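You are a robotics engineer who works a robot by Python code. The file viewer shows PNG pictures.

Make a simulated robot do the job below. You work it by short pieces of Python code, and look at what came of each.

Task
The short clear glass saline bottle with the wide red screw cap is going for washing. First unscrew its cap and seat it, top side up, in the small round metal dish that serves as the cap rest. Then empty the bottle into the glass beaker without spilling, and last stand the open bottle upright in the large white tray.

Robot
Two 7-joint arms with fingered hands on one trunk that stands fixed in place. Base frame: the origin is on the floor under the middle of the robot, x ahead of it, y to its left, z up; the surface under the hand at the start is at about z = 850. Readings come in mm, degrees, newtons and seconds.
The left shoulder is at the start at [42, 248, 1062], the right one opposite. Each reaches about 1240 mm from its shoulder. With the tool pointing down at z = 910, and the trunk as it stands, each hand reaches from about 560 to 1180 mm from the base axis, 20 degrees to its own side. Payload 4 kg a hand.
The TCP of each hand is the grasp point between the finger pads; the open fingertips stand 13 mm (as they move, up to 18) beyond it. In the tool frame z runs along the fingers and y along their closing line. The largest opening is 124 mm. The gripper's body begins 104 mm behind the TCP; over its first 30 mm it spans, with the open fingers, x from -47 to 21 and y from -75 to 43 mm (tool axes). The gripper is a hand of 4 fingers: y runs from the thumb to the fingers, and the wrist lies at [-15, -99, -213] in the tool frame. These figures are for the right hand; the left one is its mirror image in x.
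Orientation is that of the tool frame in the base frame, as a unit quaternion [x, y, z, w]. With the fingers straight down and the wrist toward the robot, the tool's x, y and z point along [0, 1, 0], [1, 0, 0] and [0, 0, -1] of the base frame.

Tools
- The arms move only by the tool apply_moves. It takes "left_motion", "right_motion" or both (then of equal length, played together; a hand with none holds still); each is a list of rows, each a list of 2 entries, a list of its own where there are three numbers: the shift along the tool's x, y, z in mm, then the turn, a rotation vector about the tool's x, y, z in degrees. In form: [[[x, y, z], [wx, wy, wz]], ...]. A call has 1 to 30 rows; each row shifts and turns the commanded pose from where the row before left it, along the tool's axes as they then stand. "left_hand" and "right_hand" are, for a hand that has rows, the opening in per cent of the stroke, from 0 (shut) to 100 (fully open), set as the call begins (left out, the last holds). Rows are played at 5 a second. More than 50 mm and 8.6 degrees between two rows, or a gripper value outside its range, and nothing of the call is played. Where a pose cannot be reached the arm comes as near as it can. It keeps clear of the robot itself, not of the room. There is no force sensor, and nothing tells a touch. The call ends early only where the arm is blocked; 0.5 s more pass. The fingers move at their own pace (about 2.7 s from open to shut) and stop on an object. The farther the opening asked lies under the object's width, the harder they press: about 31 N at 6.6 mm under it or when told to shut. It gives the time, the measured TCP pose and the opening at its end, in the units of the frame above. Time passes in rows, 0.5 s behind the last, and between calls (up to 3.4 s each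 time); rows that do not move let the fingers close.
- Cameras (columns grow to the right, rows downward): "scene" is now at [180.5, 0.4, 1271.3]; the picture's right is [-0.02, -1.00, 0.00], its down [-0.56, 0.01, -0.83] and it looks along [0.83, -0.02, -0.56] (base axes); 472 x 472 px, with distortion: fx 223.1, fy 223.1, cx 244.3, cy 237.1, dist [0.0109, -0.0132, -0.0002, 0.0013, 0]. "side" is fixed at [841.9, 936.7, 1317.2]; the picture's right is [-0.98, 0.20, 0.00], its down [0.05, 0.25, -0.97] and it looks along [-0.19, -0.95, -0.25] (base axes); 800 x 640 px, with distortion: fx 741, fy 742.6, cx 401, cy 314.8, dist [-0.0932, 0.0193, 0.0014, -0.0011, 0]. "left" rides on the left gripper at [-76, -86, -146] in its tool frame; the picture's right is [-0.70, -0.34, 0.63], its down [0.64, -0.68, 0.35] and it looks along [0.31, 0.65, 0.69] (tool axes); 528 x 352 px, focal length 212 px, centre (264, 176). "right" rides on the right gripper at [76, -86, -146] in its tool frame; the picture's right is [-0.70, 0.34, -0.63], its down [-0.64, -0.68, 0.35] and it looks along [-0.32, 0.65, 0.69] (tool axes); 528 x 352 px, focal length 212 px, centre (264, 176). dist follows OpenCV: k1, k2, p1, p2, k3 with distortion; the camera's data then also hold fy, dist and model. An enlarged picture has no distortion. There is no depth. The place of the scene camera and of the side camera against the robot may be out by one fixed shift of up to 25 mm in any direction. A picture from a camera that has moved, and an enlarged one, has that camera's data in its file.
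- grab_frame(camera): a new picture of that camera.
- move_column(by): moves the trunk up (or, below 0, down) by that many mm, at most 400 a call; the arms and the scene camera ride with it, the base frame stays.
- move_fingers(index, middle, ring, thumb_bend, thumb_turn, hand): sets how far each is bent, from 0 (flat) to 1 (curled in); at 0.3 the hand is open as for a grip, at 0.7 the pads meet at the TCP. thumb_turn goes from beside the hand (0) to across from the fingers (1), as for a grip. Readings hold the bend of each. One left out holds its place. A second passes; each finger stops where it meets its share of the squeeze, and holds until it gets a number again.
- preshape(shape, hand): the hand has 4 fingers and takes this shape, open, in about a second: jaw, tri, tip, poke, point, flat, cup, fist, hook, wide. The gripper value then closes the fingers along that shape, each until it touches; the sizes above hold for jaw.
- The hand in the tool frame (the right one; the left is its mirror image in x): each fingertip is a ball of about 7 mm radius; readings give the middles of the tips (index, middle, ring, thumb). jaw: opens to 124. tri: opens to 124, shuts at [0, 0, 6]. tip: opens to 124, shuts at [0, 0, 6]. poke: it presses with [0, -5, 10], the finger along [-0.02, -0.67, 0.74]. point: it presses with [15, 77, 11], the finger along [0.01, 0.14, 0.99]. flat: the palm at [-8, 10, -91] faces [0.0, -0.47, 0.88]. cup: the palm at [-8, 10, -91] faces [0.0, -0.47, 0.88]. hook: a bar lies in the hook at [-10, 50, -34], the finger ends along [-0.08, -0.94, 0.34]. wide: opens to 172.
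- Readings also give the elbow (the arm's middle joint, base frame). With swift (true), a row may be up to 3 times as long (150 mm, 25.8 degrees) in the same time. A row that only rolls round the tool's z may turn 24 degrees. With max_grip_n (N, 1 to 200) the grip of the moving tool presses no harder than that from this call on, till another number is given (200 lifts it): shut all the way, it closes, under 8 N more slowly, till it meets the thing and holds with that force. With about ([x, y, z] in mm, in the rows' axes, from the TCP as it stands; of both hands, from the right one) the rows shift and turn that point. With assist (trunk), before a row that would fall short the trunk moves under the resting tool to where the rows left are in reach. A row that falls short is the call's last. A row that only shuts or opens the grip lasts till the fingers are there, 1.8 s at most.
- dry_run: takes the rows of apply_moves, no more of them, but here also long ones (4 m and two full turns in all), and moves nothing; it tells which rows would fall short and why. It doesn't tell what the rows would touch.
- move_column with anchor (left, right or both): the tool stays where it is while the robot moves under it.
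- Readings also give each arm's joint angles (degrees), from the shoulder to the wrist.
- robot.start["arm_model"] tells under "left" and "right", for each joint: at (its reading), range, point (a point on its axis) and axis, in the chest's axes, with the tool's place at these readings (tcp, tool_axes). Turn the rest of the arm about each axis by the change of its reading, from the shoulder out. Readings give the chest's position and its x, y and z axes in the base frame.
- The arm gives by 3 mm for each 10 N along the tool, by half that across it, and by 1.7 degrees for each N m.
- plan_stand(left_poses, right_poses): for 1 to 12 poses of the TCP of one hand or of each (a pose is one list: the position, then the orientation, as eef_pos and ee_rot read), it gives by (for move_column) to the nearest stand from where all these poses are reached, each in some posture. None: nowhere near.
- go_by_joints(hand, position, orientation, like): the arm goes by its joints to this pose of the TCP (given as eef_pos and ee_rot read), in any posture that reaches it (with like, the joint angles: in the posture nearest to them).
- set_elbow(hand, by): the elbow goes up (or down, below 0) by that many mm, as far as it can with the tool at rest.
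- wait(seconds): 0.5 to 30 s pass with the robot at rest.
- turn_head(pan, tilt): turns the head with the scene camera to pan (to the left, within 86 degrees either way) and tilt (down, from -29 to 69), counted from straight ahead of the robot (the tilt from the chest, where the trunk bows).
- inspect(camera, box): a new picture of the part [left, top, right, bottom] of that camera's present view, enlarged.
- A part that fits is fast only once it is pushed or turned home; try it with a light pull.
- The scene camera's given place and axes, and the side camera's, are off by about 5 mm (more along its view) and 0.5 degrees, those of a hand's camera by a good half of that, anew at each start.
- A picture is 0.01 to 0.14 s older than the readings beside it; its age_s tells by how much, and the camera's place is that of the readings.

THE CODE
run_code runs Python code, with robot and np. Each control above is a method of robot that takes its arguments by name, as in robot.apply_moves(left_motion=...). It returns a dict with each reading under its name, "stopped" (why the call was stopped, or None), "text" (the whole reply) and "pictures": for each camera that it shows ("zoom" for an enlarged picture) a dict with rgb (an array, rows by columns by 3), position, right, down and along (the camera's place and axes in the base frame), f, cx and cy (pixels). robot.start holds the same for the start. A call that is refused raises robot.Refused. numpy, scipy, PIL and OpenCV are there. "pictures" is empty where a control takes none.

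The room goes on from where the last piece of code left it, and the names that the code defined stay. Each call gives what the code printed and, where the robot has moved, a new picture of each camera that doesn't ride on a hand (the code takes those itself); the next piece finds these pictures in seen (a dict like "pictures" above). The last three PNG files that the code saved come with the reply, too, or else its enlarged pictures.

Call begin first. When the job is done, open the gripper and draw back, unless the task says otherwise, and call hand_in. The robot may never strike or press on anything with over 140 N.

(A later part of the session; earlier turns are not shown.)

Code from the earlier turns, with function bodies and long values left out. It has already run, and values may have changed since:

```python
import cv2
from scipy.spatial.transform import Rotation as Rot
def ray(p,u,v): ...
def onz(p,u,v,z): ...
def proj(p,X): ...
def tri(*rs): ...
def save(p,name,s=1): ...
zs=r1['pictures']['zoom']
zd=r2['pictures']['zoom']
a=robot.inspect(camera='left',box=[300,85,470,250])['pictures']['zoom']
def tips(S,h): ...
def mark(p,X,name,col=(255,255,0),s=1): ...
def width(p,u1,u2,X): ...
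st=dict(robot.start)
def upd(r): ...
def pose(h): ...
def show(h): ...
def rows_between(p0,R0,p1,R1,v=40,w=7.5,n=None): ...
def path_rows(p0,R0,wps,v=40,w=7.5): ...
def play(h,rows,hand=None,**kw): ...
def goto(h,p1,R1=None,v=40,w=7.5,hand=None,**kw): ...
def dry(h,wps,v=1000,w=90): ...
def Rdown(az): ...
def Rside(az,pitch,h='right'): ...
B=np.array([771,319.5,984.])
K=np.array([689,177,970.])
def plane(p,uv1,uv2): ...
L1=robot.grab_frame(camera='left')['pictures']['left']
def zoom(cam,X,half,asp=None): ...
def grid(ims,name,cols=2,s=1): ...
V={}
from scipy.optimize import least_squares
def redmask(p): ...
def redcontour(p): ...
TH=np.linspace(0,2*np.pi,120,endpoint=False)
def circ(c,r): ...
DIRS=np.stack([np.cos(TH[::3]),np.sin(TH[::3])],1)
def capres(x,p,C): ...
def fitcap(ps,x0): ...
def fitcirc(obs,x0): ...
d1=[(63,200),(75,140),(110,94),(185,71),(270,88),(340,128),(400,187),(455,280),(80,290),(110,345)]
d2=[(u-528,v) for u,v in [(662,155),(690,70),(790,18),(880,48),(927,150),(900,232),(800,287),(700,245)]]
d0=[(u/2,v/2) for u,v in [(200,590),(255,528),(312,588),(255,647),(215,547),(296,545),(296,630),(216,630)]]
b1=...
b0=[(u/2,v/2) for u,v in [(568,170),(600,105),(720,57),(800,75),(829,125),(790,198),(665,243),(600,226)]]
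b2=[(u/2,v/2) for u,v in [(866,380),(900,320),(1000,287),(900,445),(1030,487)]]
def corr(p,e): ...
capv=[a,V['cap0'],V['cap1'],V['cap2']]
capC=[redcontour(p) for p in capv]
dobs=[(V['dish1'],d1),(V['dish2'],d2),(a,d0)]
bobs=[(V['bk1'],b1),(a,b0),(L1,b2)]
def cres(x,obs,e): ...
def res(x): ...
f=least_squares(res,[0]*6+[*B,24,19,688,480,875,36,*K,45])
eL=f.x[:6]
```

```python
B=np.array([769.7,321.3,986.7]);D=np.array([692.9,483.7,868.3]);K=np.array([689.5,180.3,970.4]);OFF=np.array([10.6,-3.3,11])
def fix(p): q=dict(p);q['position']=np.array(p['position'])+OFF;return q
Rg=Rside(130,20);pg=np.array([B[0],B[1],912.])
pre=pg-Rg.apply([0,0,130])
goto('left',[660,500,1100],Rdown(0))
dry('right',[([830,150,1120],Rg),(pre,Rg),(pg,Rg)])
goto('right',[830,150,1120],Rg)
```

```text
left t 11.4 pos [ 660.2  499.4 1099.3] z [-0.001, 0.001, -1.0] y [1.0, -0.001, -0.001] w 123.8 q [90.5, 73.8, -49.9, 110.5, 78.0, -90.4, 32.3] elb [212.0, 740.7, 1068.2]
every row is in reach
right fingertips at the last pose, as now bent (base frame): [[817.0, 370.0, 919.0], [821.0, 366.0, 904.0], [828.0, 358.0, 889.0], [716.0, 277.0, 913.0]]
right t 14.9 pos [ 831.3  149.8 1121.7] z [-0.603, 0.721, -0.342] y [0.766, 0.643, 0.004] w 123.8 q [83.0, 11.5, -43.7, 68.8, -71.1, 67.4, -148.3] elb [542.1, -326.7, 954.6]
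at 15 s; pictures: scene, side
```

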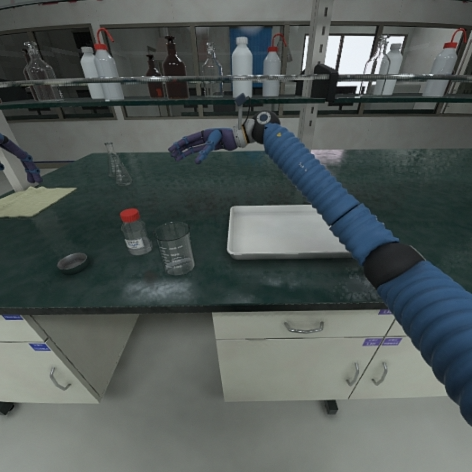

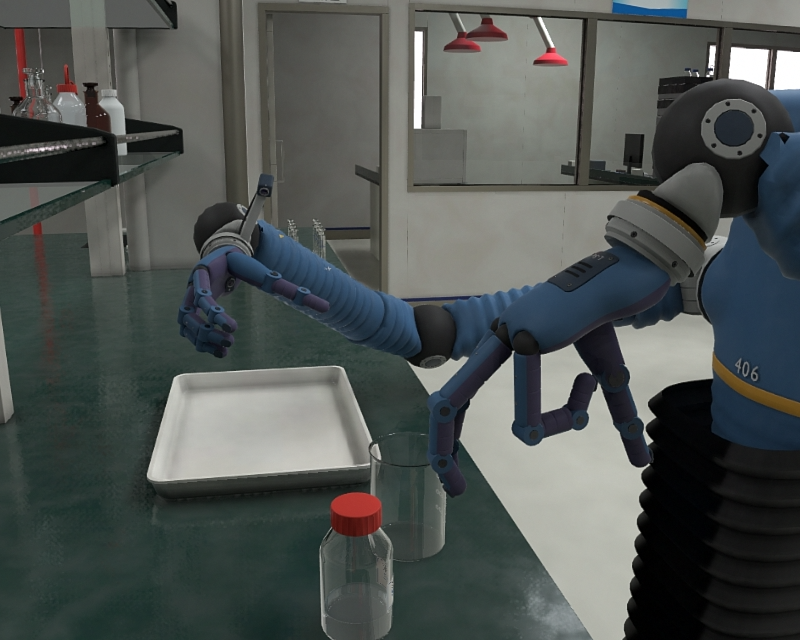

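```python
AM=robot.start['arm_model']
def fk(h,q,full=False):
    m=AM[h];C=np.array(st['chest axes']).T;c=np.array(st['chest position'])
    R=np.eye(3);t=np.zeros(3);pts=[]
    for i in range(7):
        p=np.array(m['point'][i]);ax=np.array(m['axis'][i]);ax=ax/np.linalg.norm(ax)
        pts.append(c+C@(R@p+t))
        Ri=Rot.from_rotvec(ax*np.radians(q[i]-m['at'][i])).as_matrix()
        t=R@(p-Ri@p)+t;R=R@Ri
    P=c+C@(R@np.array(m['tcp'])+t);M=C@R@np.array(m['tool_axes']).T
    return (P,Rot.from_matrix(M),np.array(pts)) if full else (P,Rot.from_matrix(M))
def ik(h,p,R,q0,elbz=None):
    rg=np.array(AM[h]['range']);q0=np.clip(np.array(q0,float),rg[:,0]+.1,rg[:,1]-.1)
    def res(q):
        P,M,pts=fk(h,q,True)
        return np.concatenate([P-p,np.degrees((M.inv()*R).as_rotvec())*3,(q-q0)*.01,[] if elbz is None else [(pts[3][2]-elbz)*.1]])
    f=least_squares(res,q0,bounds=(rg[:,0],rg[:,1]));P,M,pts=fk(h,f.x,True)
    return f.x,np.linalg.norm(f.fun[:6]),pts
print(fk('right',st['right_joint angles'],True)[::2],st['chest position'],st['chest axes'])
for ez in (1000,1050,1100):
    q,e,pts=ik('right',pg,Rg,[83,11,-43,69,109,-67,32],ez);print(ez,q,round(e,1),pts[3],pts[5])
def pourpose(az,phi,tilt,lip,pitch=20,Lm=72,rl=19):
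    # az tool azimuth, phi: pour direction forward of the thumb side, lip: world point of the pouring lip
    R0=Rside(az,pitch);a=np.radians(az+90-phi);d=np.array([np.cos(a),np.sin(a),0])
    T=Rot.from_rotvec(np.cross([0,0,1],d)*np.radians(tilt))
    return np.array(lip)-T.apply(d*rl+[0,0,Lm]),T*R0
for az,phi in [(110,26),(90,26),(70,26),(90,45)]:
    print(az,phi);q=np.array([83,11,-43,69,109,-67,32.])
    for tilt,hz in [(0,1075),(40,1040),(80,1005),(110,990),(145,985)]:
        p,R=pourpose(az,phi,tilt,[K[0],K[1],hz]);q,e,pts=ik('right',p,R,q,1050);print('  ',tilt,q,round(e,1),pts[3],pts[5],'cam',p+R.apply([76,-86,-146]))
```

```text
(array([ 825.2,  148.6, 1127.6]), array([[  40.5, -161.2, 1066.6],
       [  40.6, -246.5, 1066.7],
       [ 187.8, -277.6, 1025.9],
       [ 543.4, -325.5,  954.8],
       [ 670.4, -255.3, 1017. ],
       [ 881.1,  -72.5, 1186.7],
       [ 880. ,  -19.6, 1171.7]])) [6.7, 3.5, 1070.3] [[0.9882, -0.0004, -0.1531], [-0.0001, 1.0, -0.0033], [0.1531, 0.0033, 0.9882]]
1000 [ 91.    9.6 -89.   69.5 148.3 -33.4   7.2] 0.0 [ 555.  -296.8  999.7] [825.8 100.2 970.9]
1050 [ 96.3   9.3 -97.8  69.5 164.  -31.1  -2.3] 0.2 [ 559.  -294.3 1041.6] [825.7 100.2 971.2]
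1100 [ 96.6   9.2 -98.2  69.6 164.  -30.9  -2. ] 1.4 [ 559.1 -294.2 1044.8] [825.2 100.5 973. ]
110 26
   0 [ 96.1  32.2 -87.5 103.9  87.2 -17.4  78.9] 0.0 [ 499.7 -492.6 1049.8] [ 685.5  -48.7 1061.9] cam [ 665.6   44.4 1124.4]
   40 [ 96.3  32.1 -89.8 103.3  25.1  -7.9 101.9] 0.0 [ 500.1 -491.7 1049.3] [ 689.3  -49.1 1042.8] cam [ 636.3   47.5 1071.7]
   80 [ 96.5  32.3 -92.5 104.2 -66.3 -13.8 154.4] 0.0 [ 499.5 -493.  1049.8] [ 681.9  -48.3 1022.4] cam [ 625.1   48.7 1004.2]
   110 [ 96.7  32.5 -93.7 105.6 -91.8 -21.2 150. ] 0.0 [ 498.4 -495.  1050. ] [ 671.1  -47.2 1013.3] cam [632.2  47.9 964.1]
   145 [  96.7   32.8  -94.5  107.5 -114.5  -27.   137. ] 0.0 [ 496.9 -497.7 1050. ] [ 656.9  -45.7 1007.2] cam [654.7  45.5 939.1]
90 26
   0 [ 96.1  33.3 -87.8 114.2  30.5 -34.  139.5] 0.0 [ 494.8 -501.4 1049.6] [ 607.4  -33.5 1061.9] cam [ 620.6   60.8 1124.4]
   40 [ 96.4  33.4 -90.3 113.8   3.9 -36.3 124.1] 0.0 [ 494.4 -502.2 1050. ] [ 610.8  -35.2 1042.8] cam [ 594.1   73.7 1071.7]
   80 [ 96.6  33.1 -93.  114.3 -22.8 -37.3 108.6] 0.0 [ 495.6 -500.1 1050. ] [ 604.2  -32.  1022.4] cam [ 584.    78.6 1004.2]
   110 [ 96.7  32.8 -94.2 115.3 -40.1 -36.2  94.1] 0.0 [ 497.2 -497.2 1050. ] [ 594.4  -27.2 1013.3] cam [590.4  75.5 964.1]
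   145 [ 96.8  32.3 -95.1 116.5 -57.2 -31.5  74.8] 0.0 [ 499.3 -493.3 1050. ] [ 581.6  -20.9 1007.2] cam [610.7  65.6 939.1]
70 26
   0 [ 96.2  29.8 -88.1 120.7  17.7 -61.3 156.8] 0.0 [ 509.7 -472.9 1049.7] [ 539.3    7.4 1061.9] cam [ 583.9   91.6 1124.4]
   40 [ 96.5  30.1 -90.7 120.4   1.9 -66.2 127.6] 0.0 [ 508.5 -475.5 1050. ] [ 541.9    4.7 1042.8] cam [ 563.4  112.8 1071.7]
   80 [ 96.7  29.4 -93.5 120.6 -15.1 -66.3  98.4] 0.0 [ 511.1 -469.9 1050. ] [ 536.8   10.  1022.4] cam [ 555.6  120.8 1004.2]
   110 [ 96.8  28.4 -94.7 120.9 -25.7 -62.6  75.1] 0.0 [ 514.8 -462.  1050. ] [ 529.2   17.8 1013.3] cam [560.5 115.7 964.1]
   145 [ 96.9  27.2 -95.6 121.3 -33.6 -54.5  46. ] 0.0 [ 519.5 -451.4 1050. ] [ 519.3   28.1 1007.2] cam [576.3  99.4 939.1]
90 45
   0 [ 96.1  34.  -87.8 114.9  30.5 -34.1 139.5] 0.0 [ 491.8 -506.7 1049.6] [ 603.8  -38.6 1061.9] cam [ 616.9   55.7 1124.4]
   40 [ 95.9  32.9 -84.2 115.7  26.9 -47.7 103.6] 0.0 [ 496.4 -498.7 1050.1] [ 594.2  -29.  1090.5] cam [ 588.4   84.2 1101.5]
   80 [ 95.9  29.4 -83.7 118.3  13.7 -60.   74.2] 0.0 [ 511.2 -469.7 1050. ] [ 557.9    7.3 1095.5] cam [ 561.1  111.5 1049.8]
   110 [ 96.2  25.6 -85.6 120.3   1.9 -66.7  52.3] 0.0 [ 524.9 -438.3 1050. ] [ 523.1   42.  1083. ] cam [ 549.2  123.4 1007.7]
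   145 [ 96.6  21.3 -90.2 121.6 -12.  -69.8  26.3] 0.0 [ 537.9 -401.6 1050. ] [ 488.    77.2 1049.8] cam [549.6 123.  965.7]
at 15 s; pictures: none, as the robot has not moved
```

```python
Rm=Rside(115,20);pm=np.array([690,60,1130.])
goto('right',pm,Rm)
upd(robot.set_elbow(hand='right',by=130));show('right')
q=np.array(st['right_joint angles']);qf=q.copy();qf[4]=(q[4]+360)%360-180;qf[5]=-q[5];qf[6]=(q[6]+360)%360-180
print(qf)
for s in np.linspace(0,1,7):
    P,M,pts=fk('right',q+(qf-q)*s,True);print(P,pts[5])
```

```text
right t 16.7 pos [ 689.4   58.9 1130.6] z [-0.397, 0.852, -0.342] y [0.907, 0.42, -0.008] w 123.8 q [76.0, 32.5, -44.3, 106.8, -85.5, 53.5, -115.6] elb [469.0, -506.5, 919.8]
right t 18.3 pos [ 689.5   59.3 1130.2] z [-0.398, 0.851, -0.343] y [0.907, 0.421, -0.009] w 123.8 q [93.7, 41.7, -69.2, 106.7, -69.0, 35.8, -121.4] elb [452.1, -571.2, 1045.4]
[ 93.7  41.7 -69.2 106.7 111.  -35.8  58.6]
[ 682.2   56.4 1133.9] [ 679.1 -171.6 1193.4]
[ 684.9   58.1 1245.5] [ 679.1 -171.6 1193.3]
[ 753.3   26.9 1296.4] [ 679.1 -171.6 1193.3]
[ 819.8    5.4 1259.8] [ 679.1 -171.6 1193.3]
[ 824.6   13.5 1181.4] [ 679.1 -171.6 1193.3]
[ 764.6   38.5 1129.2] [ 679.1 -171.5 1193.3]
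[ 682.2   56.5 1133.8] [ 679.1 -171.5 1193.3]
at 18 s; pictures: scene, side
```

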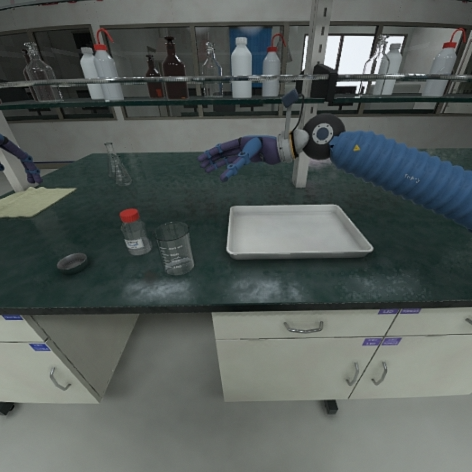

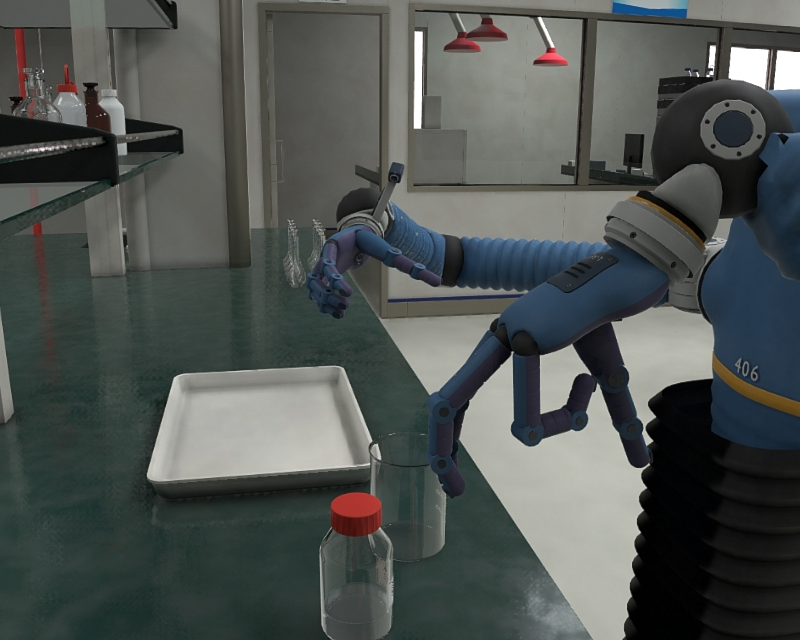

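```python
p,R=pose('right')
r=upd(robot.go_by_joints(hand='right',position=p.tolist(),orientation=R.as_quat().tolist(),like=qf.tolist()));print(r['text'][:300]);show('right')
wps=[(pre+[0,0,100],Rg),(pre,Rg),(pg,Rg),(pg+[0,0,110],Rg)]+[pourpose(90,30,t,[K[0],K[1],hz]) for t,hz in [(0,1100),(40,1040),(80,1005),(110,990),(145,985)]]
dry('right',wps)
```

```text
t: 24.1
left_eef_pos: [659.7, 500.5, 1100.1]
left_ee_rot: [0.708, 0.707, 0.0, -0.001]
left_gripper_width: 123.8
left_shape: tri
left_bend: [0.3, 0.3, 0.95, 0.3, 0.98]
left_fingertips: [[-9.0, 68.9, 5.3], [8.8, 68.1, 5.1], [22.5, -9.8, -65.5], [-0.2, -68.9, 1.2]]
left_joint angles: [89.2, 73.6, -48.7
right t 24.1 pos [ 690.8   59.5 1130.5] z [-0.4, 0.851, -0.341] y [0.906, 0.423, -0.009] w 123.8 q [114.4, 43.4, -96.4, 106.3, 140.7, -22.1, 37.8] elb [428.5, -576.5, 1174.8]
every row is in reach
right fingertips at the last pose, as now bent (base frame): [[689.0, 227.0, 1082.0], [692.0, 219.0, 1096.0], [690.0, 211.0, 1111.0], [737.0, 113.0, 1020.0]]
at 24 s; pictures: scene, side
```

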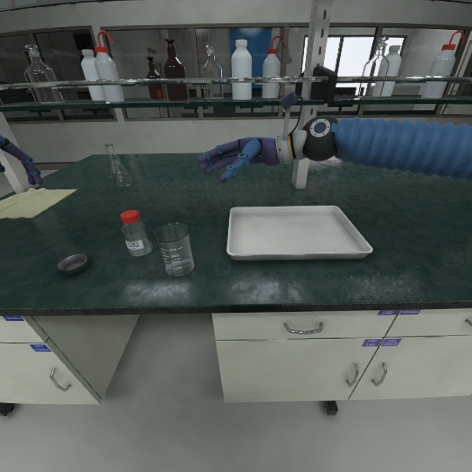

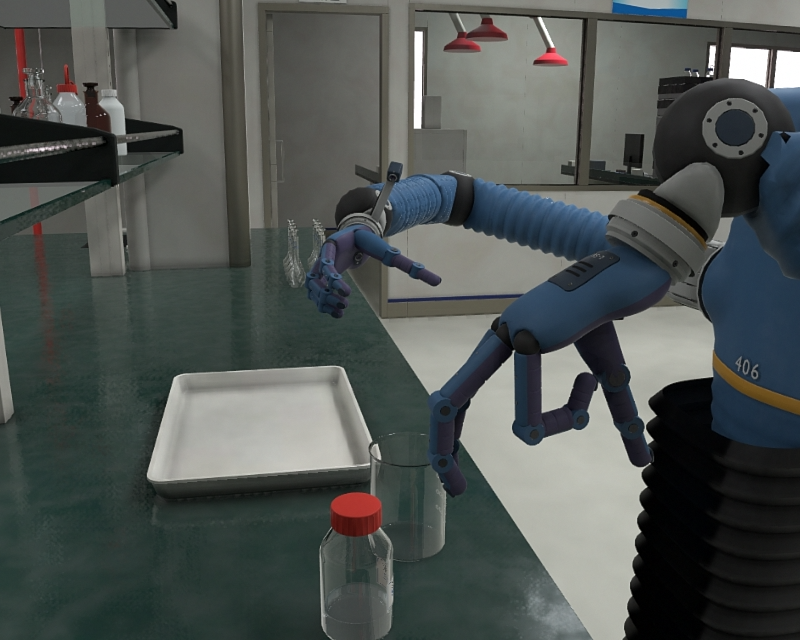

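```python
goto('left',[600,480,1180],Rdown(0))
goto('right',pre+[0,0,110],Rg)
if st['right_elbow'][2]>1000: goto('right',pre+[0,0,30],Rg,v=25)
print(st['chest position'])
R1=robot.grab_frame(camera='right')['pictures']['right']
mark(R1,np.vstack([circ(B,24)[::6],circ([B[0],B[1],851],35)[::6],circ(K,46)[::6]]),'a.png',s=2)
```

```text
left t 25.2 pos [ 600.7  480.8 1180.4] z [-0.001, 0.001, -1.0] y [1.0, -0.001, -0.001] w 123.8 q [96.7, 72.3, -44.3, 112.7, 82.5, -101.3, 35.0] elb [226.0, 737.2, 1079.8]
right t 26.9 pos [ 847.7  227.3 1068.2] z [-0.604, 0.719, -0.343] y [0.767, 0.642, -0.004] w 123.8 q [96.1, 12.6, -74.8, 62.5, 138.6, -50.3, 17.8] elb [555.1, -328.3, 1042.6]
right t 28.3 pos [848.3 227.8 985.2] z [-0.6, 0.723, -0.342] y [0.77, 0.638, 0.0] w 123.8 q [90.2, 12.8, -74.4, 63.1, 136.8, -48.6, 13.6] elb [551.6, -327.7, 990.0]
[9.1, 2.5, 1063.7]
at 28 s; pictures: scene, side, a.png
```

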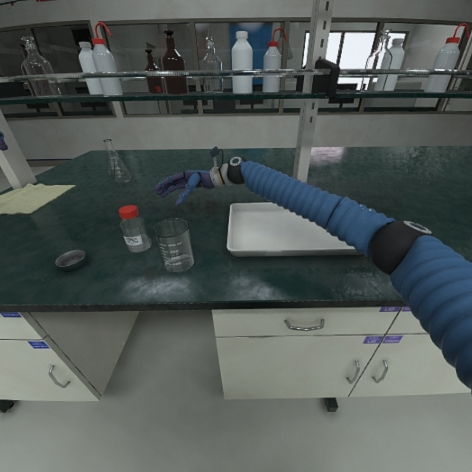

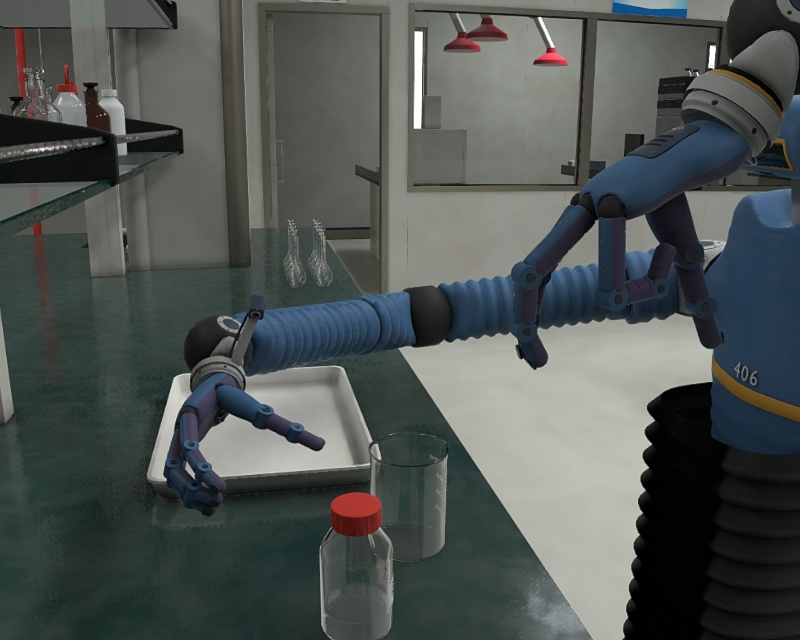

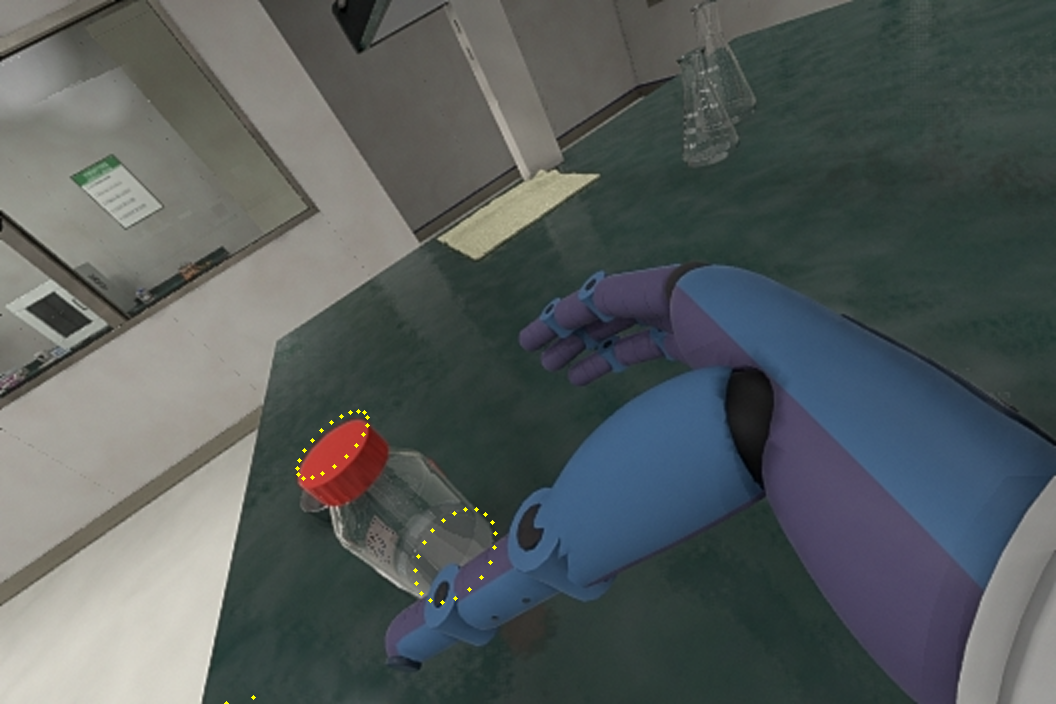

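```python
upd(robot.set_elbow(hand='right',by=50));show('right')
goto('right',pg-Rg.apply([0,0,70]),Rg,v=20)
goto('right',pg,Rg,v=15)
R2=robot.grab_frame(camera='right')['pictures']['right']
mark(R2,np.vstack([circ(B,24)[::6],circ([B[0],B[1],851],35)[::6],circ(K,46)[::6],tips(st,'right')]),'a.png',s=2)
z=robot.inspect(camera='side',box=[230,440,480,640])['pictures']['zoom']
mark(fix(z),np.vstack([circ(B,24)[::6],tips(st,'right')]),'b.png')
```

```text
right t 29.2 pos [848.8 227.2 985.3] z [-0.603, 0.721, -0.342] y [0.768, 0.641, -0.003] w 123.8 q [95.5, 13.7, -85.2, 62.8, 150.7, -45.2, 6.8] elb [555.8, -336.5, 1035.3]
right t 30.4 pos [813.2 273.1 935.4] z [-0.606, 0.721, -0.337] y [0.765, 0.645, 0.003] w 123.8 q [88.2, 11.5, -78.4, 66.8, 138.0, -42.4, 12.2] elb [553.2, -316.6, 972.1]
right t 31.8 pos [768.  321.5 910.5] z [-0.604, 0.716, -0.349] y [0.764, 0.646, 0.002] w 123.8 q [87.6, 10.1, -81.5, 71.6, 135.4, -35.6, 15.2] elb [548.8, -302.1, 967.0]
at 32 s; pictures: scene, side, a.png, b.png
```

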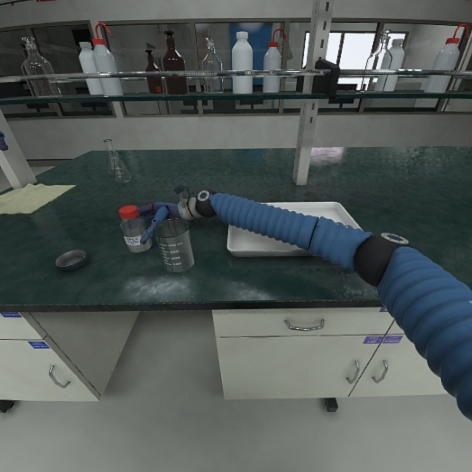

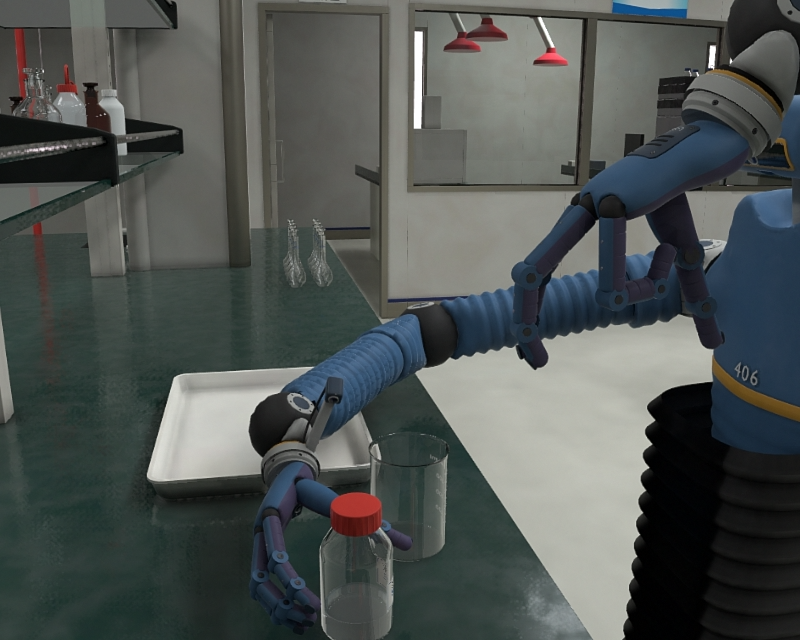

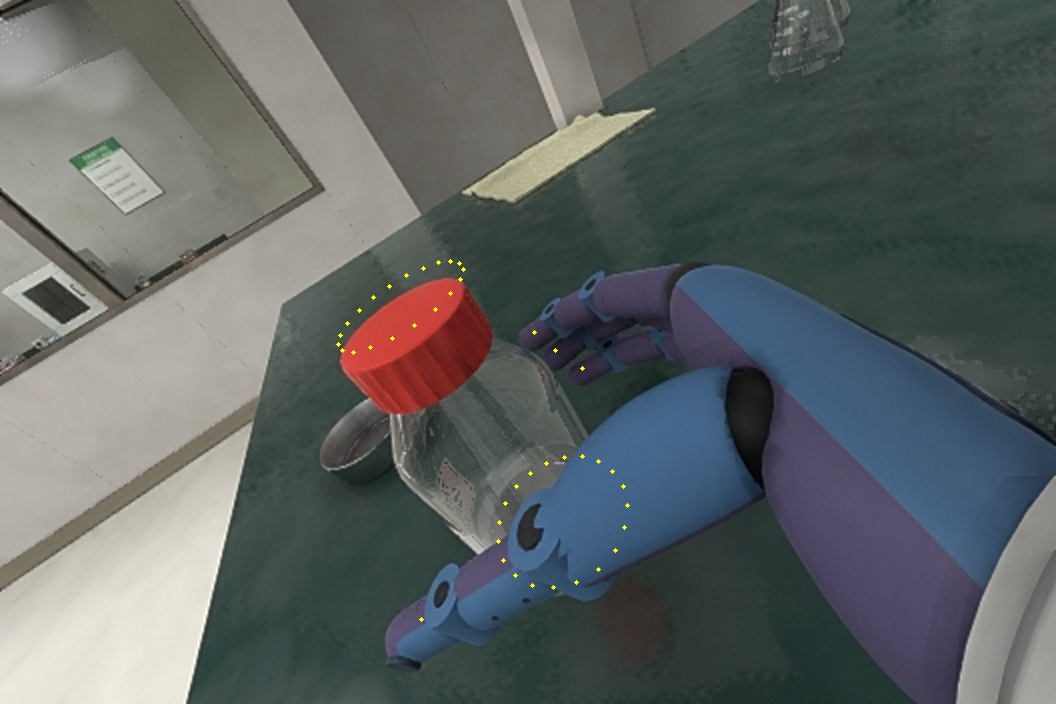

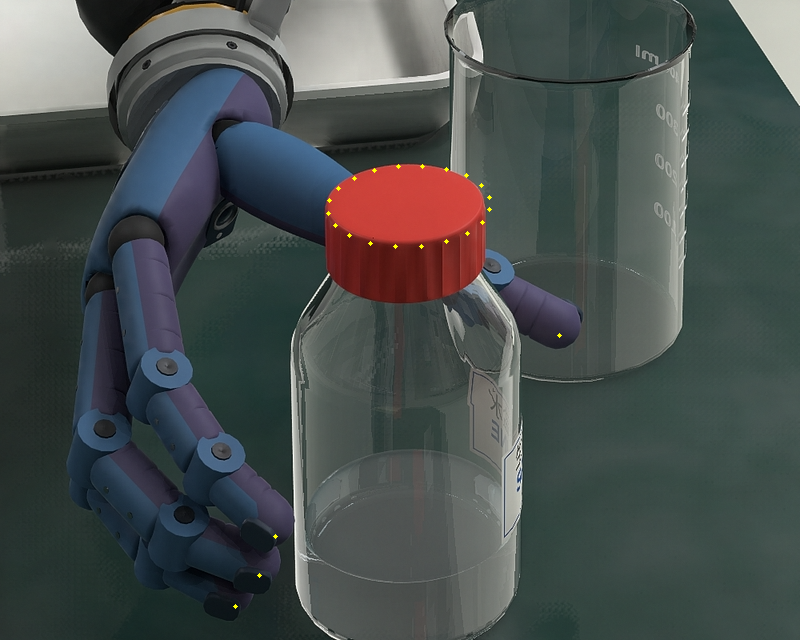

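```python
hz=np.array([np.cos(np.radians(130)),np.sin(np.radians(130)),0])
Z=[[0,0,0],[0,0,0]]
goto('right',pg-3*hz+[0,0,-2],Rg,v=5,hand=72)
play('right',[Z]*3);print(st['right_fingertips'],st['right_gripper_width'])
play('right',[Z]*10,hand=0,max_grip_n=7);show('right');print(st['right_fingertips'],st['right_bend']);print(tips(st,'right'))
z=robot.inspect(camera='side',box=[230,440,480,640])['pictures']['zoom']
mark(fix(z),np.vstack([circ(B,24)[::6],tips(st,'right')]),'b.png')
```

```text
right t 32.4 pos [772.1 318.8 911.1] z [-0.603, 0.722, -0.339] y [0.767, 0.641, -0.001] w 100.4 q [87.2, 10.1, -81.1, 71.2, 135.6, -35.7, 15.3] elb [553.2, -308.1, 962.8]
[[8.0, 51.9, 4.5], [-9.7, 52.3, 5.2], [-25.7, 52.1, 0.2], [0.4, -53.6, 6.3]] 89.4
right t 36.8 pos [772.3 318.5 911.2] z [-0.602, 0.723, -0.34] y [0.768, 0.64, 0.001] w 75.5 q [87.1, 10.1, -81.0, 71.2, 135.6, -35.6, 15.1] elb [549.2, -303.0, 962.2]
[[7.9, 41.3, 4.6], [-9.1, 39.8, 5.4], [-25.3, 36.7, 0.1], [0.4, -47.0, 3.8]] [0.48, 0.49, 0.51, 0.43, 0.99]
[[799.5 350.3 917.1]
 [801.6 345.5 900.8]
 [806.  335.5 887.4]
 [733.8 291.3 910.3]]
at 37 s; pictures: scene, side, b.png
```

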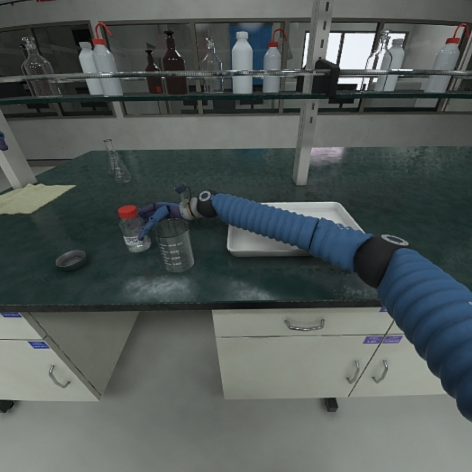

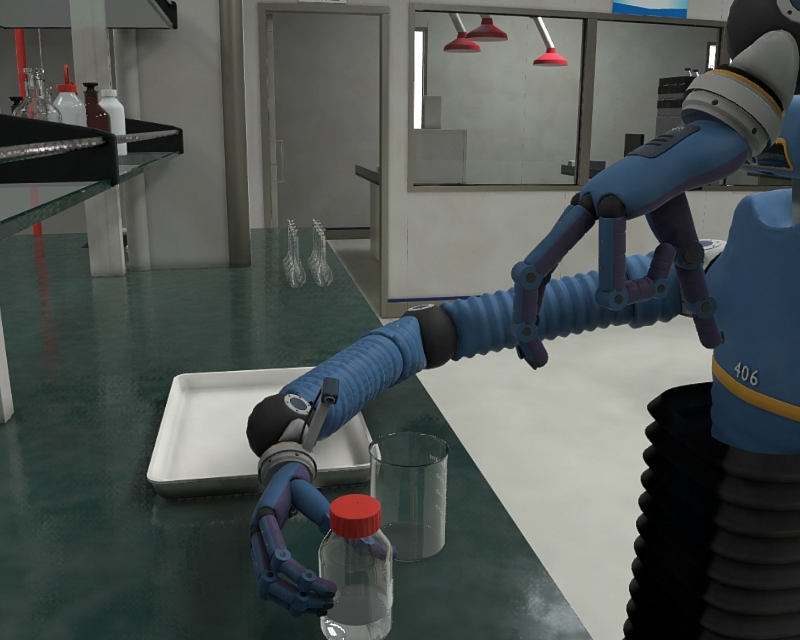

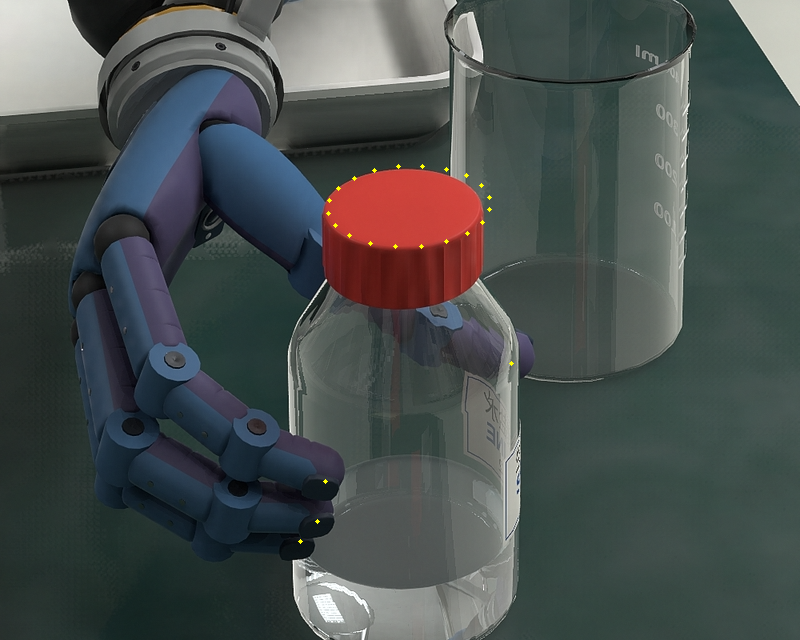

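```python
def capnow(show_=True):
    z1=robot.inspect(camera='side',box=[280,470,440,598])['pictures']['zoom']
    z2=zoom('scene',B-OFF-[0,0,50],40)
    Cs=[redcontour(p) for p in (z1,z2)]
    f=least_squares(lambda x:np.concatenate([capres(np.array([*x,23.9,19.5]),fix(p),C) for p,C in zip((z1,z2),Cs)]),B)
    return f.x,z1,z2
x,z1,z2=capnow();print(x)
Cs=[redcontour(p) for p in (zs,zd)]
print('orig',least_squares(lambda x:np.concatenate([capres(np.array([*x,23.9,19.5]),fix(p),C) for p,C in zip((zs,zd),Cs)]),B).x)
z3=robot.inspect(camera='side',box=[290,540,415,640])['pictures']['zoom']
save(z2,'a.png',2);save(z3,'b.png')
R3=robot.grab_frame(camera='right')['pictures']['right']
mark(R3,np.vstack([circ(B,24)[::6],tips(st,'right')]),'c.png',s=2)
```

```text
[770.7 324.  986.1]
orig [769.7 321.3 986.5]
at 37 s; pictures: a.png, b.png, c.png
```

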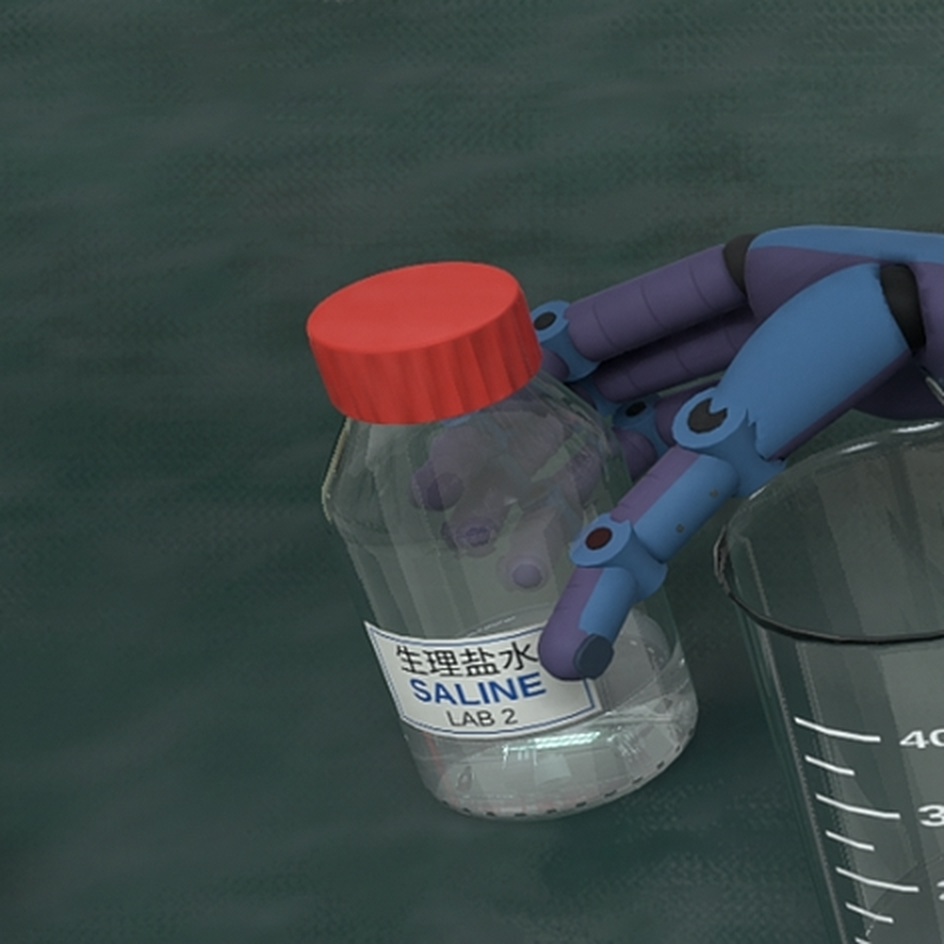

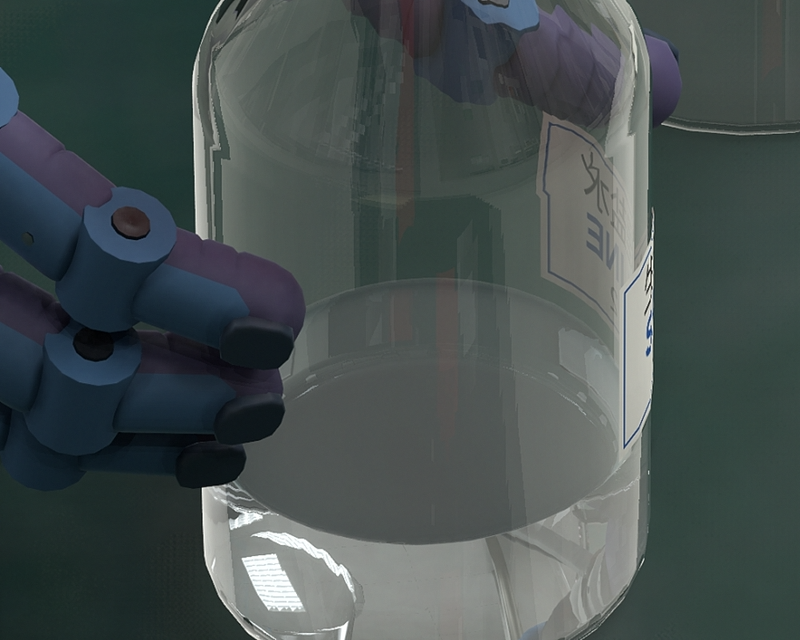

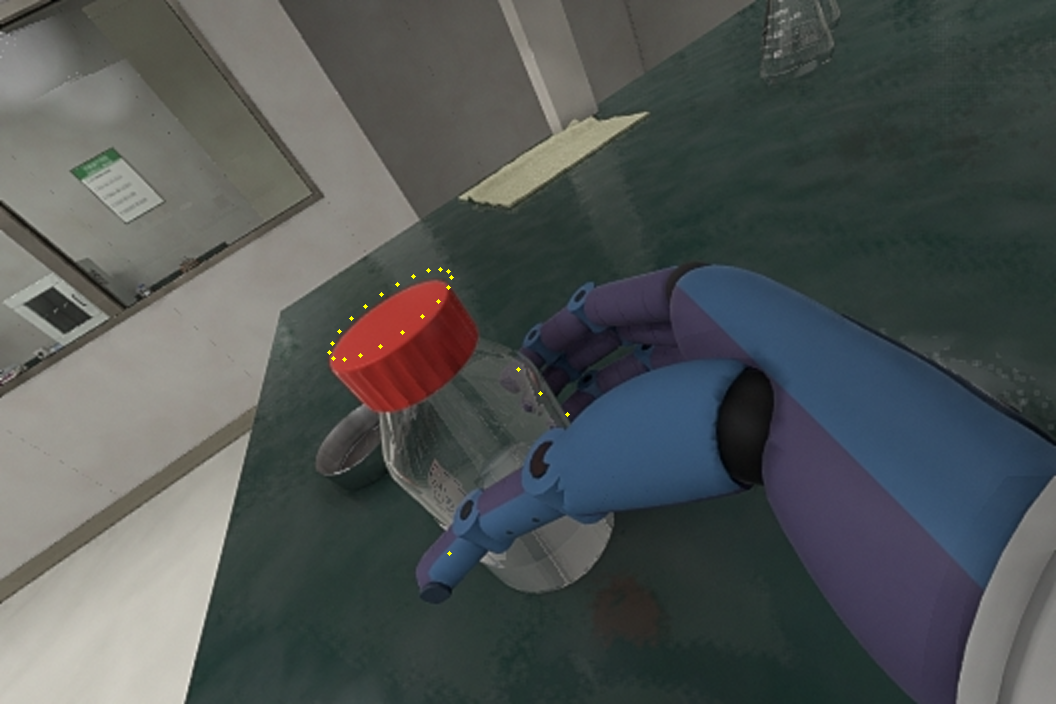

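```python
play('right',[Z]*4,hand=80)
x,z1,z2=capnow();print('released',x)
B[:2]=x[:2]
hy=np.array([np.cos(np.radians(40)),np.sin(np.radians(40)),0])
pg=np.array([B[0],B[1],910.])+11*hz-1*hy
goto('right',pg,Rg,v=5,hand=72)
play('right',[Z]*3);print(st['right_fingertips'],st['right_gripper_width'])
play('right',[Z]*10,hand=0,max_grip_n=5);show('right');print(st['right_fingertips'],st['right_bend']);print(tips(st,'right'))
x,z1,z2=capnow();print(x)
z3=robot.inspect(camera='side',box=[230,480,430,640])['pictures']['zoom']
save(z2,'a.png',2);save(z3,'b.png')
```

```text
released [770.4 323.8 986.1]
right t 40.5 pos [762.2 330.9 910.9] z [-0.606, 0.718, -0.342] y [0.764, 0.645, 0.001] w 90.0 q [87.2, 9.4, -81.4, 71.8, 134.8, -34.8, 16.0] elb [554.6, -299.3, 962.6]
[[8.1, 51.3, 4.9], [-8.7, 52.7, 5.7], [-25.1, 52.1, -0.3], [-0.1, -52.0, 6.5]] 89.4
right t 44.4 pos [762.  330.6 910.9] z [-0.605, 0.72, -0.34] y [0.765, 0.644, 0.002] w 78.2 q [87.2, 9.5, -81.4, 71.9, 134.8, -34.7, 16.1] elb [554.6, -299.3, 962.6]
[[8.3, 39.1, 5.3], [-9.3, 42.8, 4.8], [-25.3, 47.0, 0.1], [0.1, -51.3, 3.2]] [0.49, 0.47, 0.45, 0.43, 0.99]
[[786.9 361.7 917. ]
 [793.9 359.2 900.6]
 [803.5 354.4 887.2]
 [720.8 299.9 909.8]]
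[774.2 327.4 986.2]
at 44 s; pictures: scene, side, a.png, b.png
```

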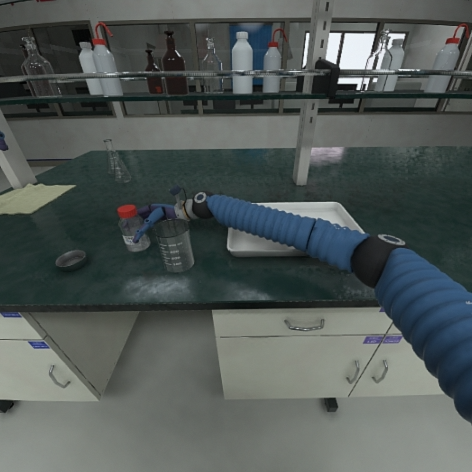

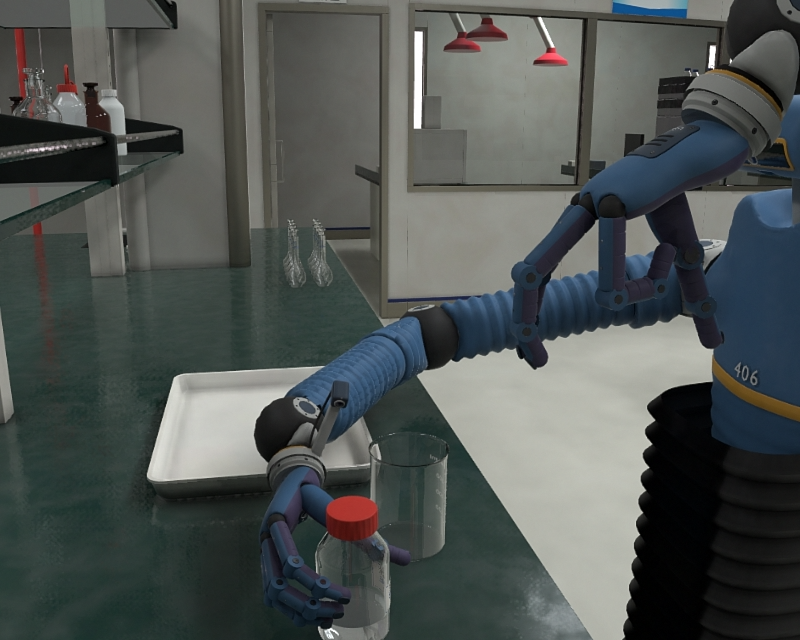

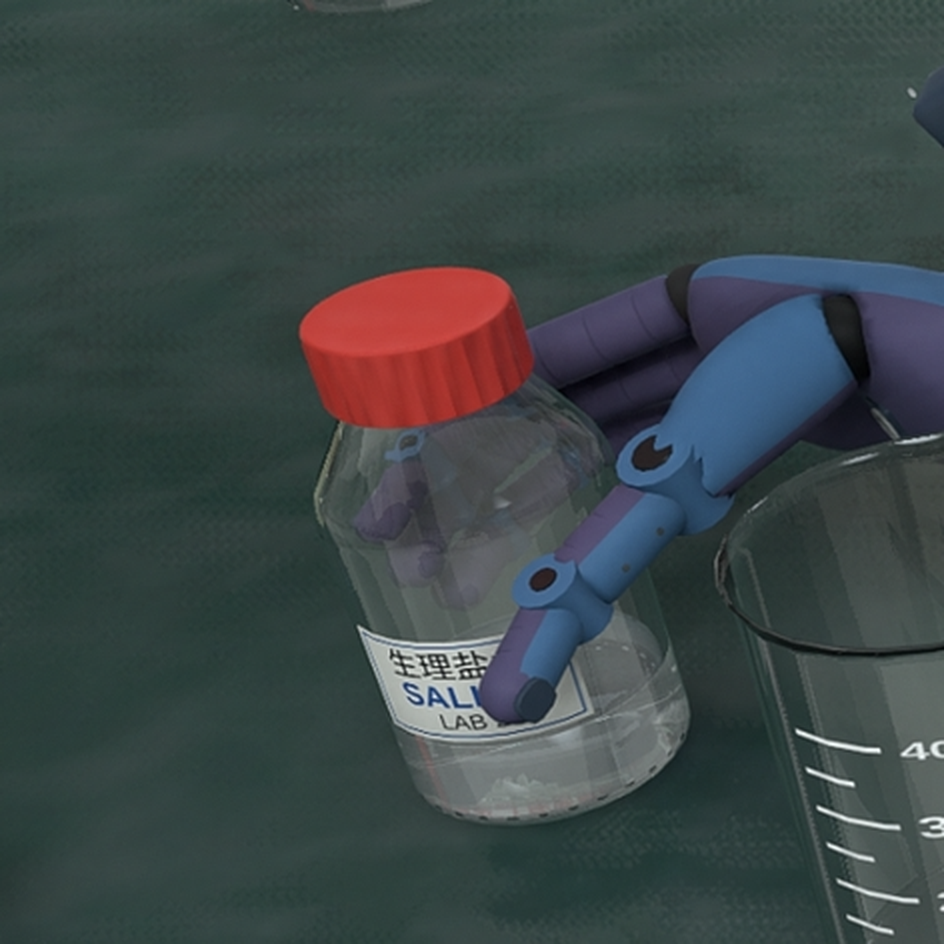

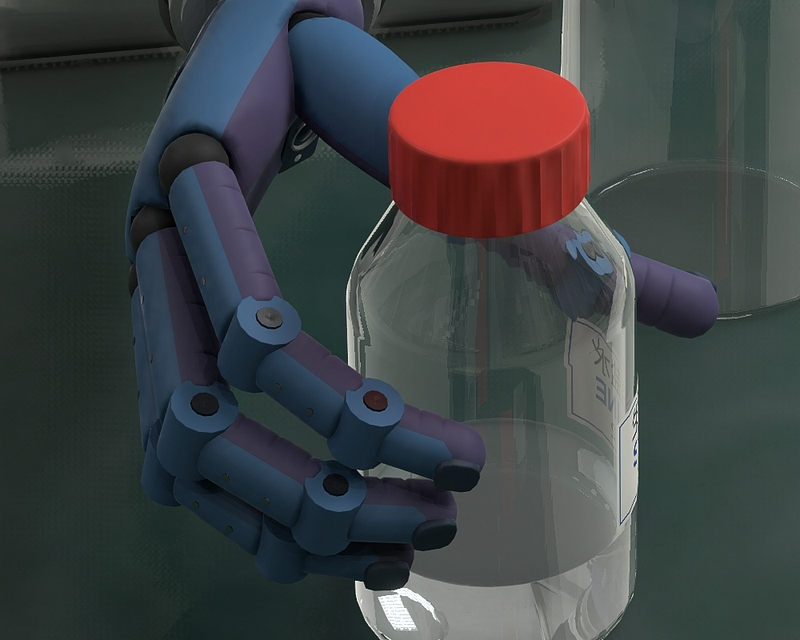

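```python
play('right',[Z]*6,hand=0,max_grip_n=200);show('right');print(st['right_fingertips'],st['right_bend'])
x,z1,z2=capnow();print(x);B=x.copy()
goto('left',[B[0],B[1],1090],Rdown(-45))
goto('left',[B[0],B[1],1020],Rdown(-45),v=20,hand=65)
z3=robot.inspect(camera='side',box=[200,380,525,640])['pictures']['zoom']
mark(fix(z3),np.vstack([circ(B,24)[::6],tips(st,'left')]),'b.png')
L3=robot.grab_frame(camera='left')['pictures']['left']
mark(corr(L3,eL),np.vstack([circ(B,24)[::6],tips(st,'left')]),'c.png',s=2)
print(st['left_fingertips'])
```

```text
right t 45.7 pos [762.1 330.4 911.1] z [-0.604, 0.72, -0.343] y [0.765, 0.644, 0.003] w 77.7 q [87.3, 9.5, -81.5, 71.9, 134.7, -34.7, 16.1] elb [554.6, -299.3, 962.6]
[[8.3, 39.1, 5.3], [-9.3, 42.8, 4.8], [-24.5, 45.9, -0.1], [-1.3, -44.4, 7.3]] [0.49, 0.47, 0.45, 0.42, 1.0]
[776.1 328.5 986.4]
left t 47.6 pos [ 776.5  324.5 1093. ] z [0.0, -0.006, -1.0] y [0.707, -0.707, 0.005] w 123.8 q [90.9, 51.0, -48.7, 95.0, 89.4, -88.1, -3.0] elb [392.7, 635.3, 1038.2]
left t 49.0 pos [ 776.6  330.2 1019.4] z [0.002, 0.005, -1.0] y [0.709, -0.705, -0.002] w 84.7 q [85.4, 53.8, -50.0, 98.5, 87.6, -82.8, -3.8] elb [370.1, 651.9, 1003.6]
[[-8.6, 47.1, 4.8], [8.8, 47.3, 4.8], [23.1, -10.0, -67.0], [-0.6, -51.5, 6.2]]
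at 49 s; pictures: scene, side, b.png, c.png
```

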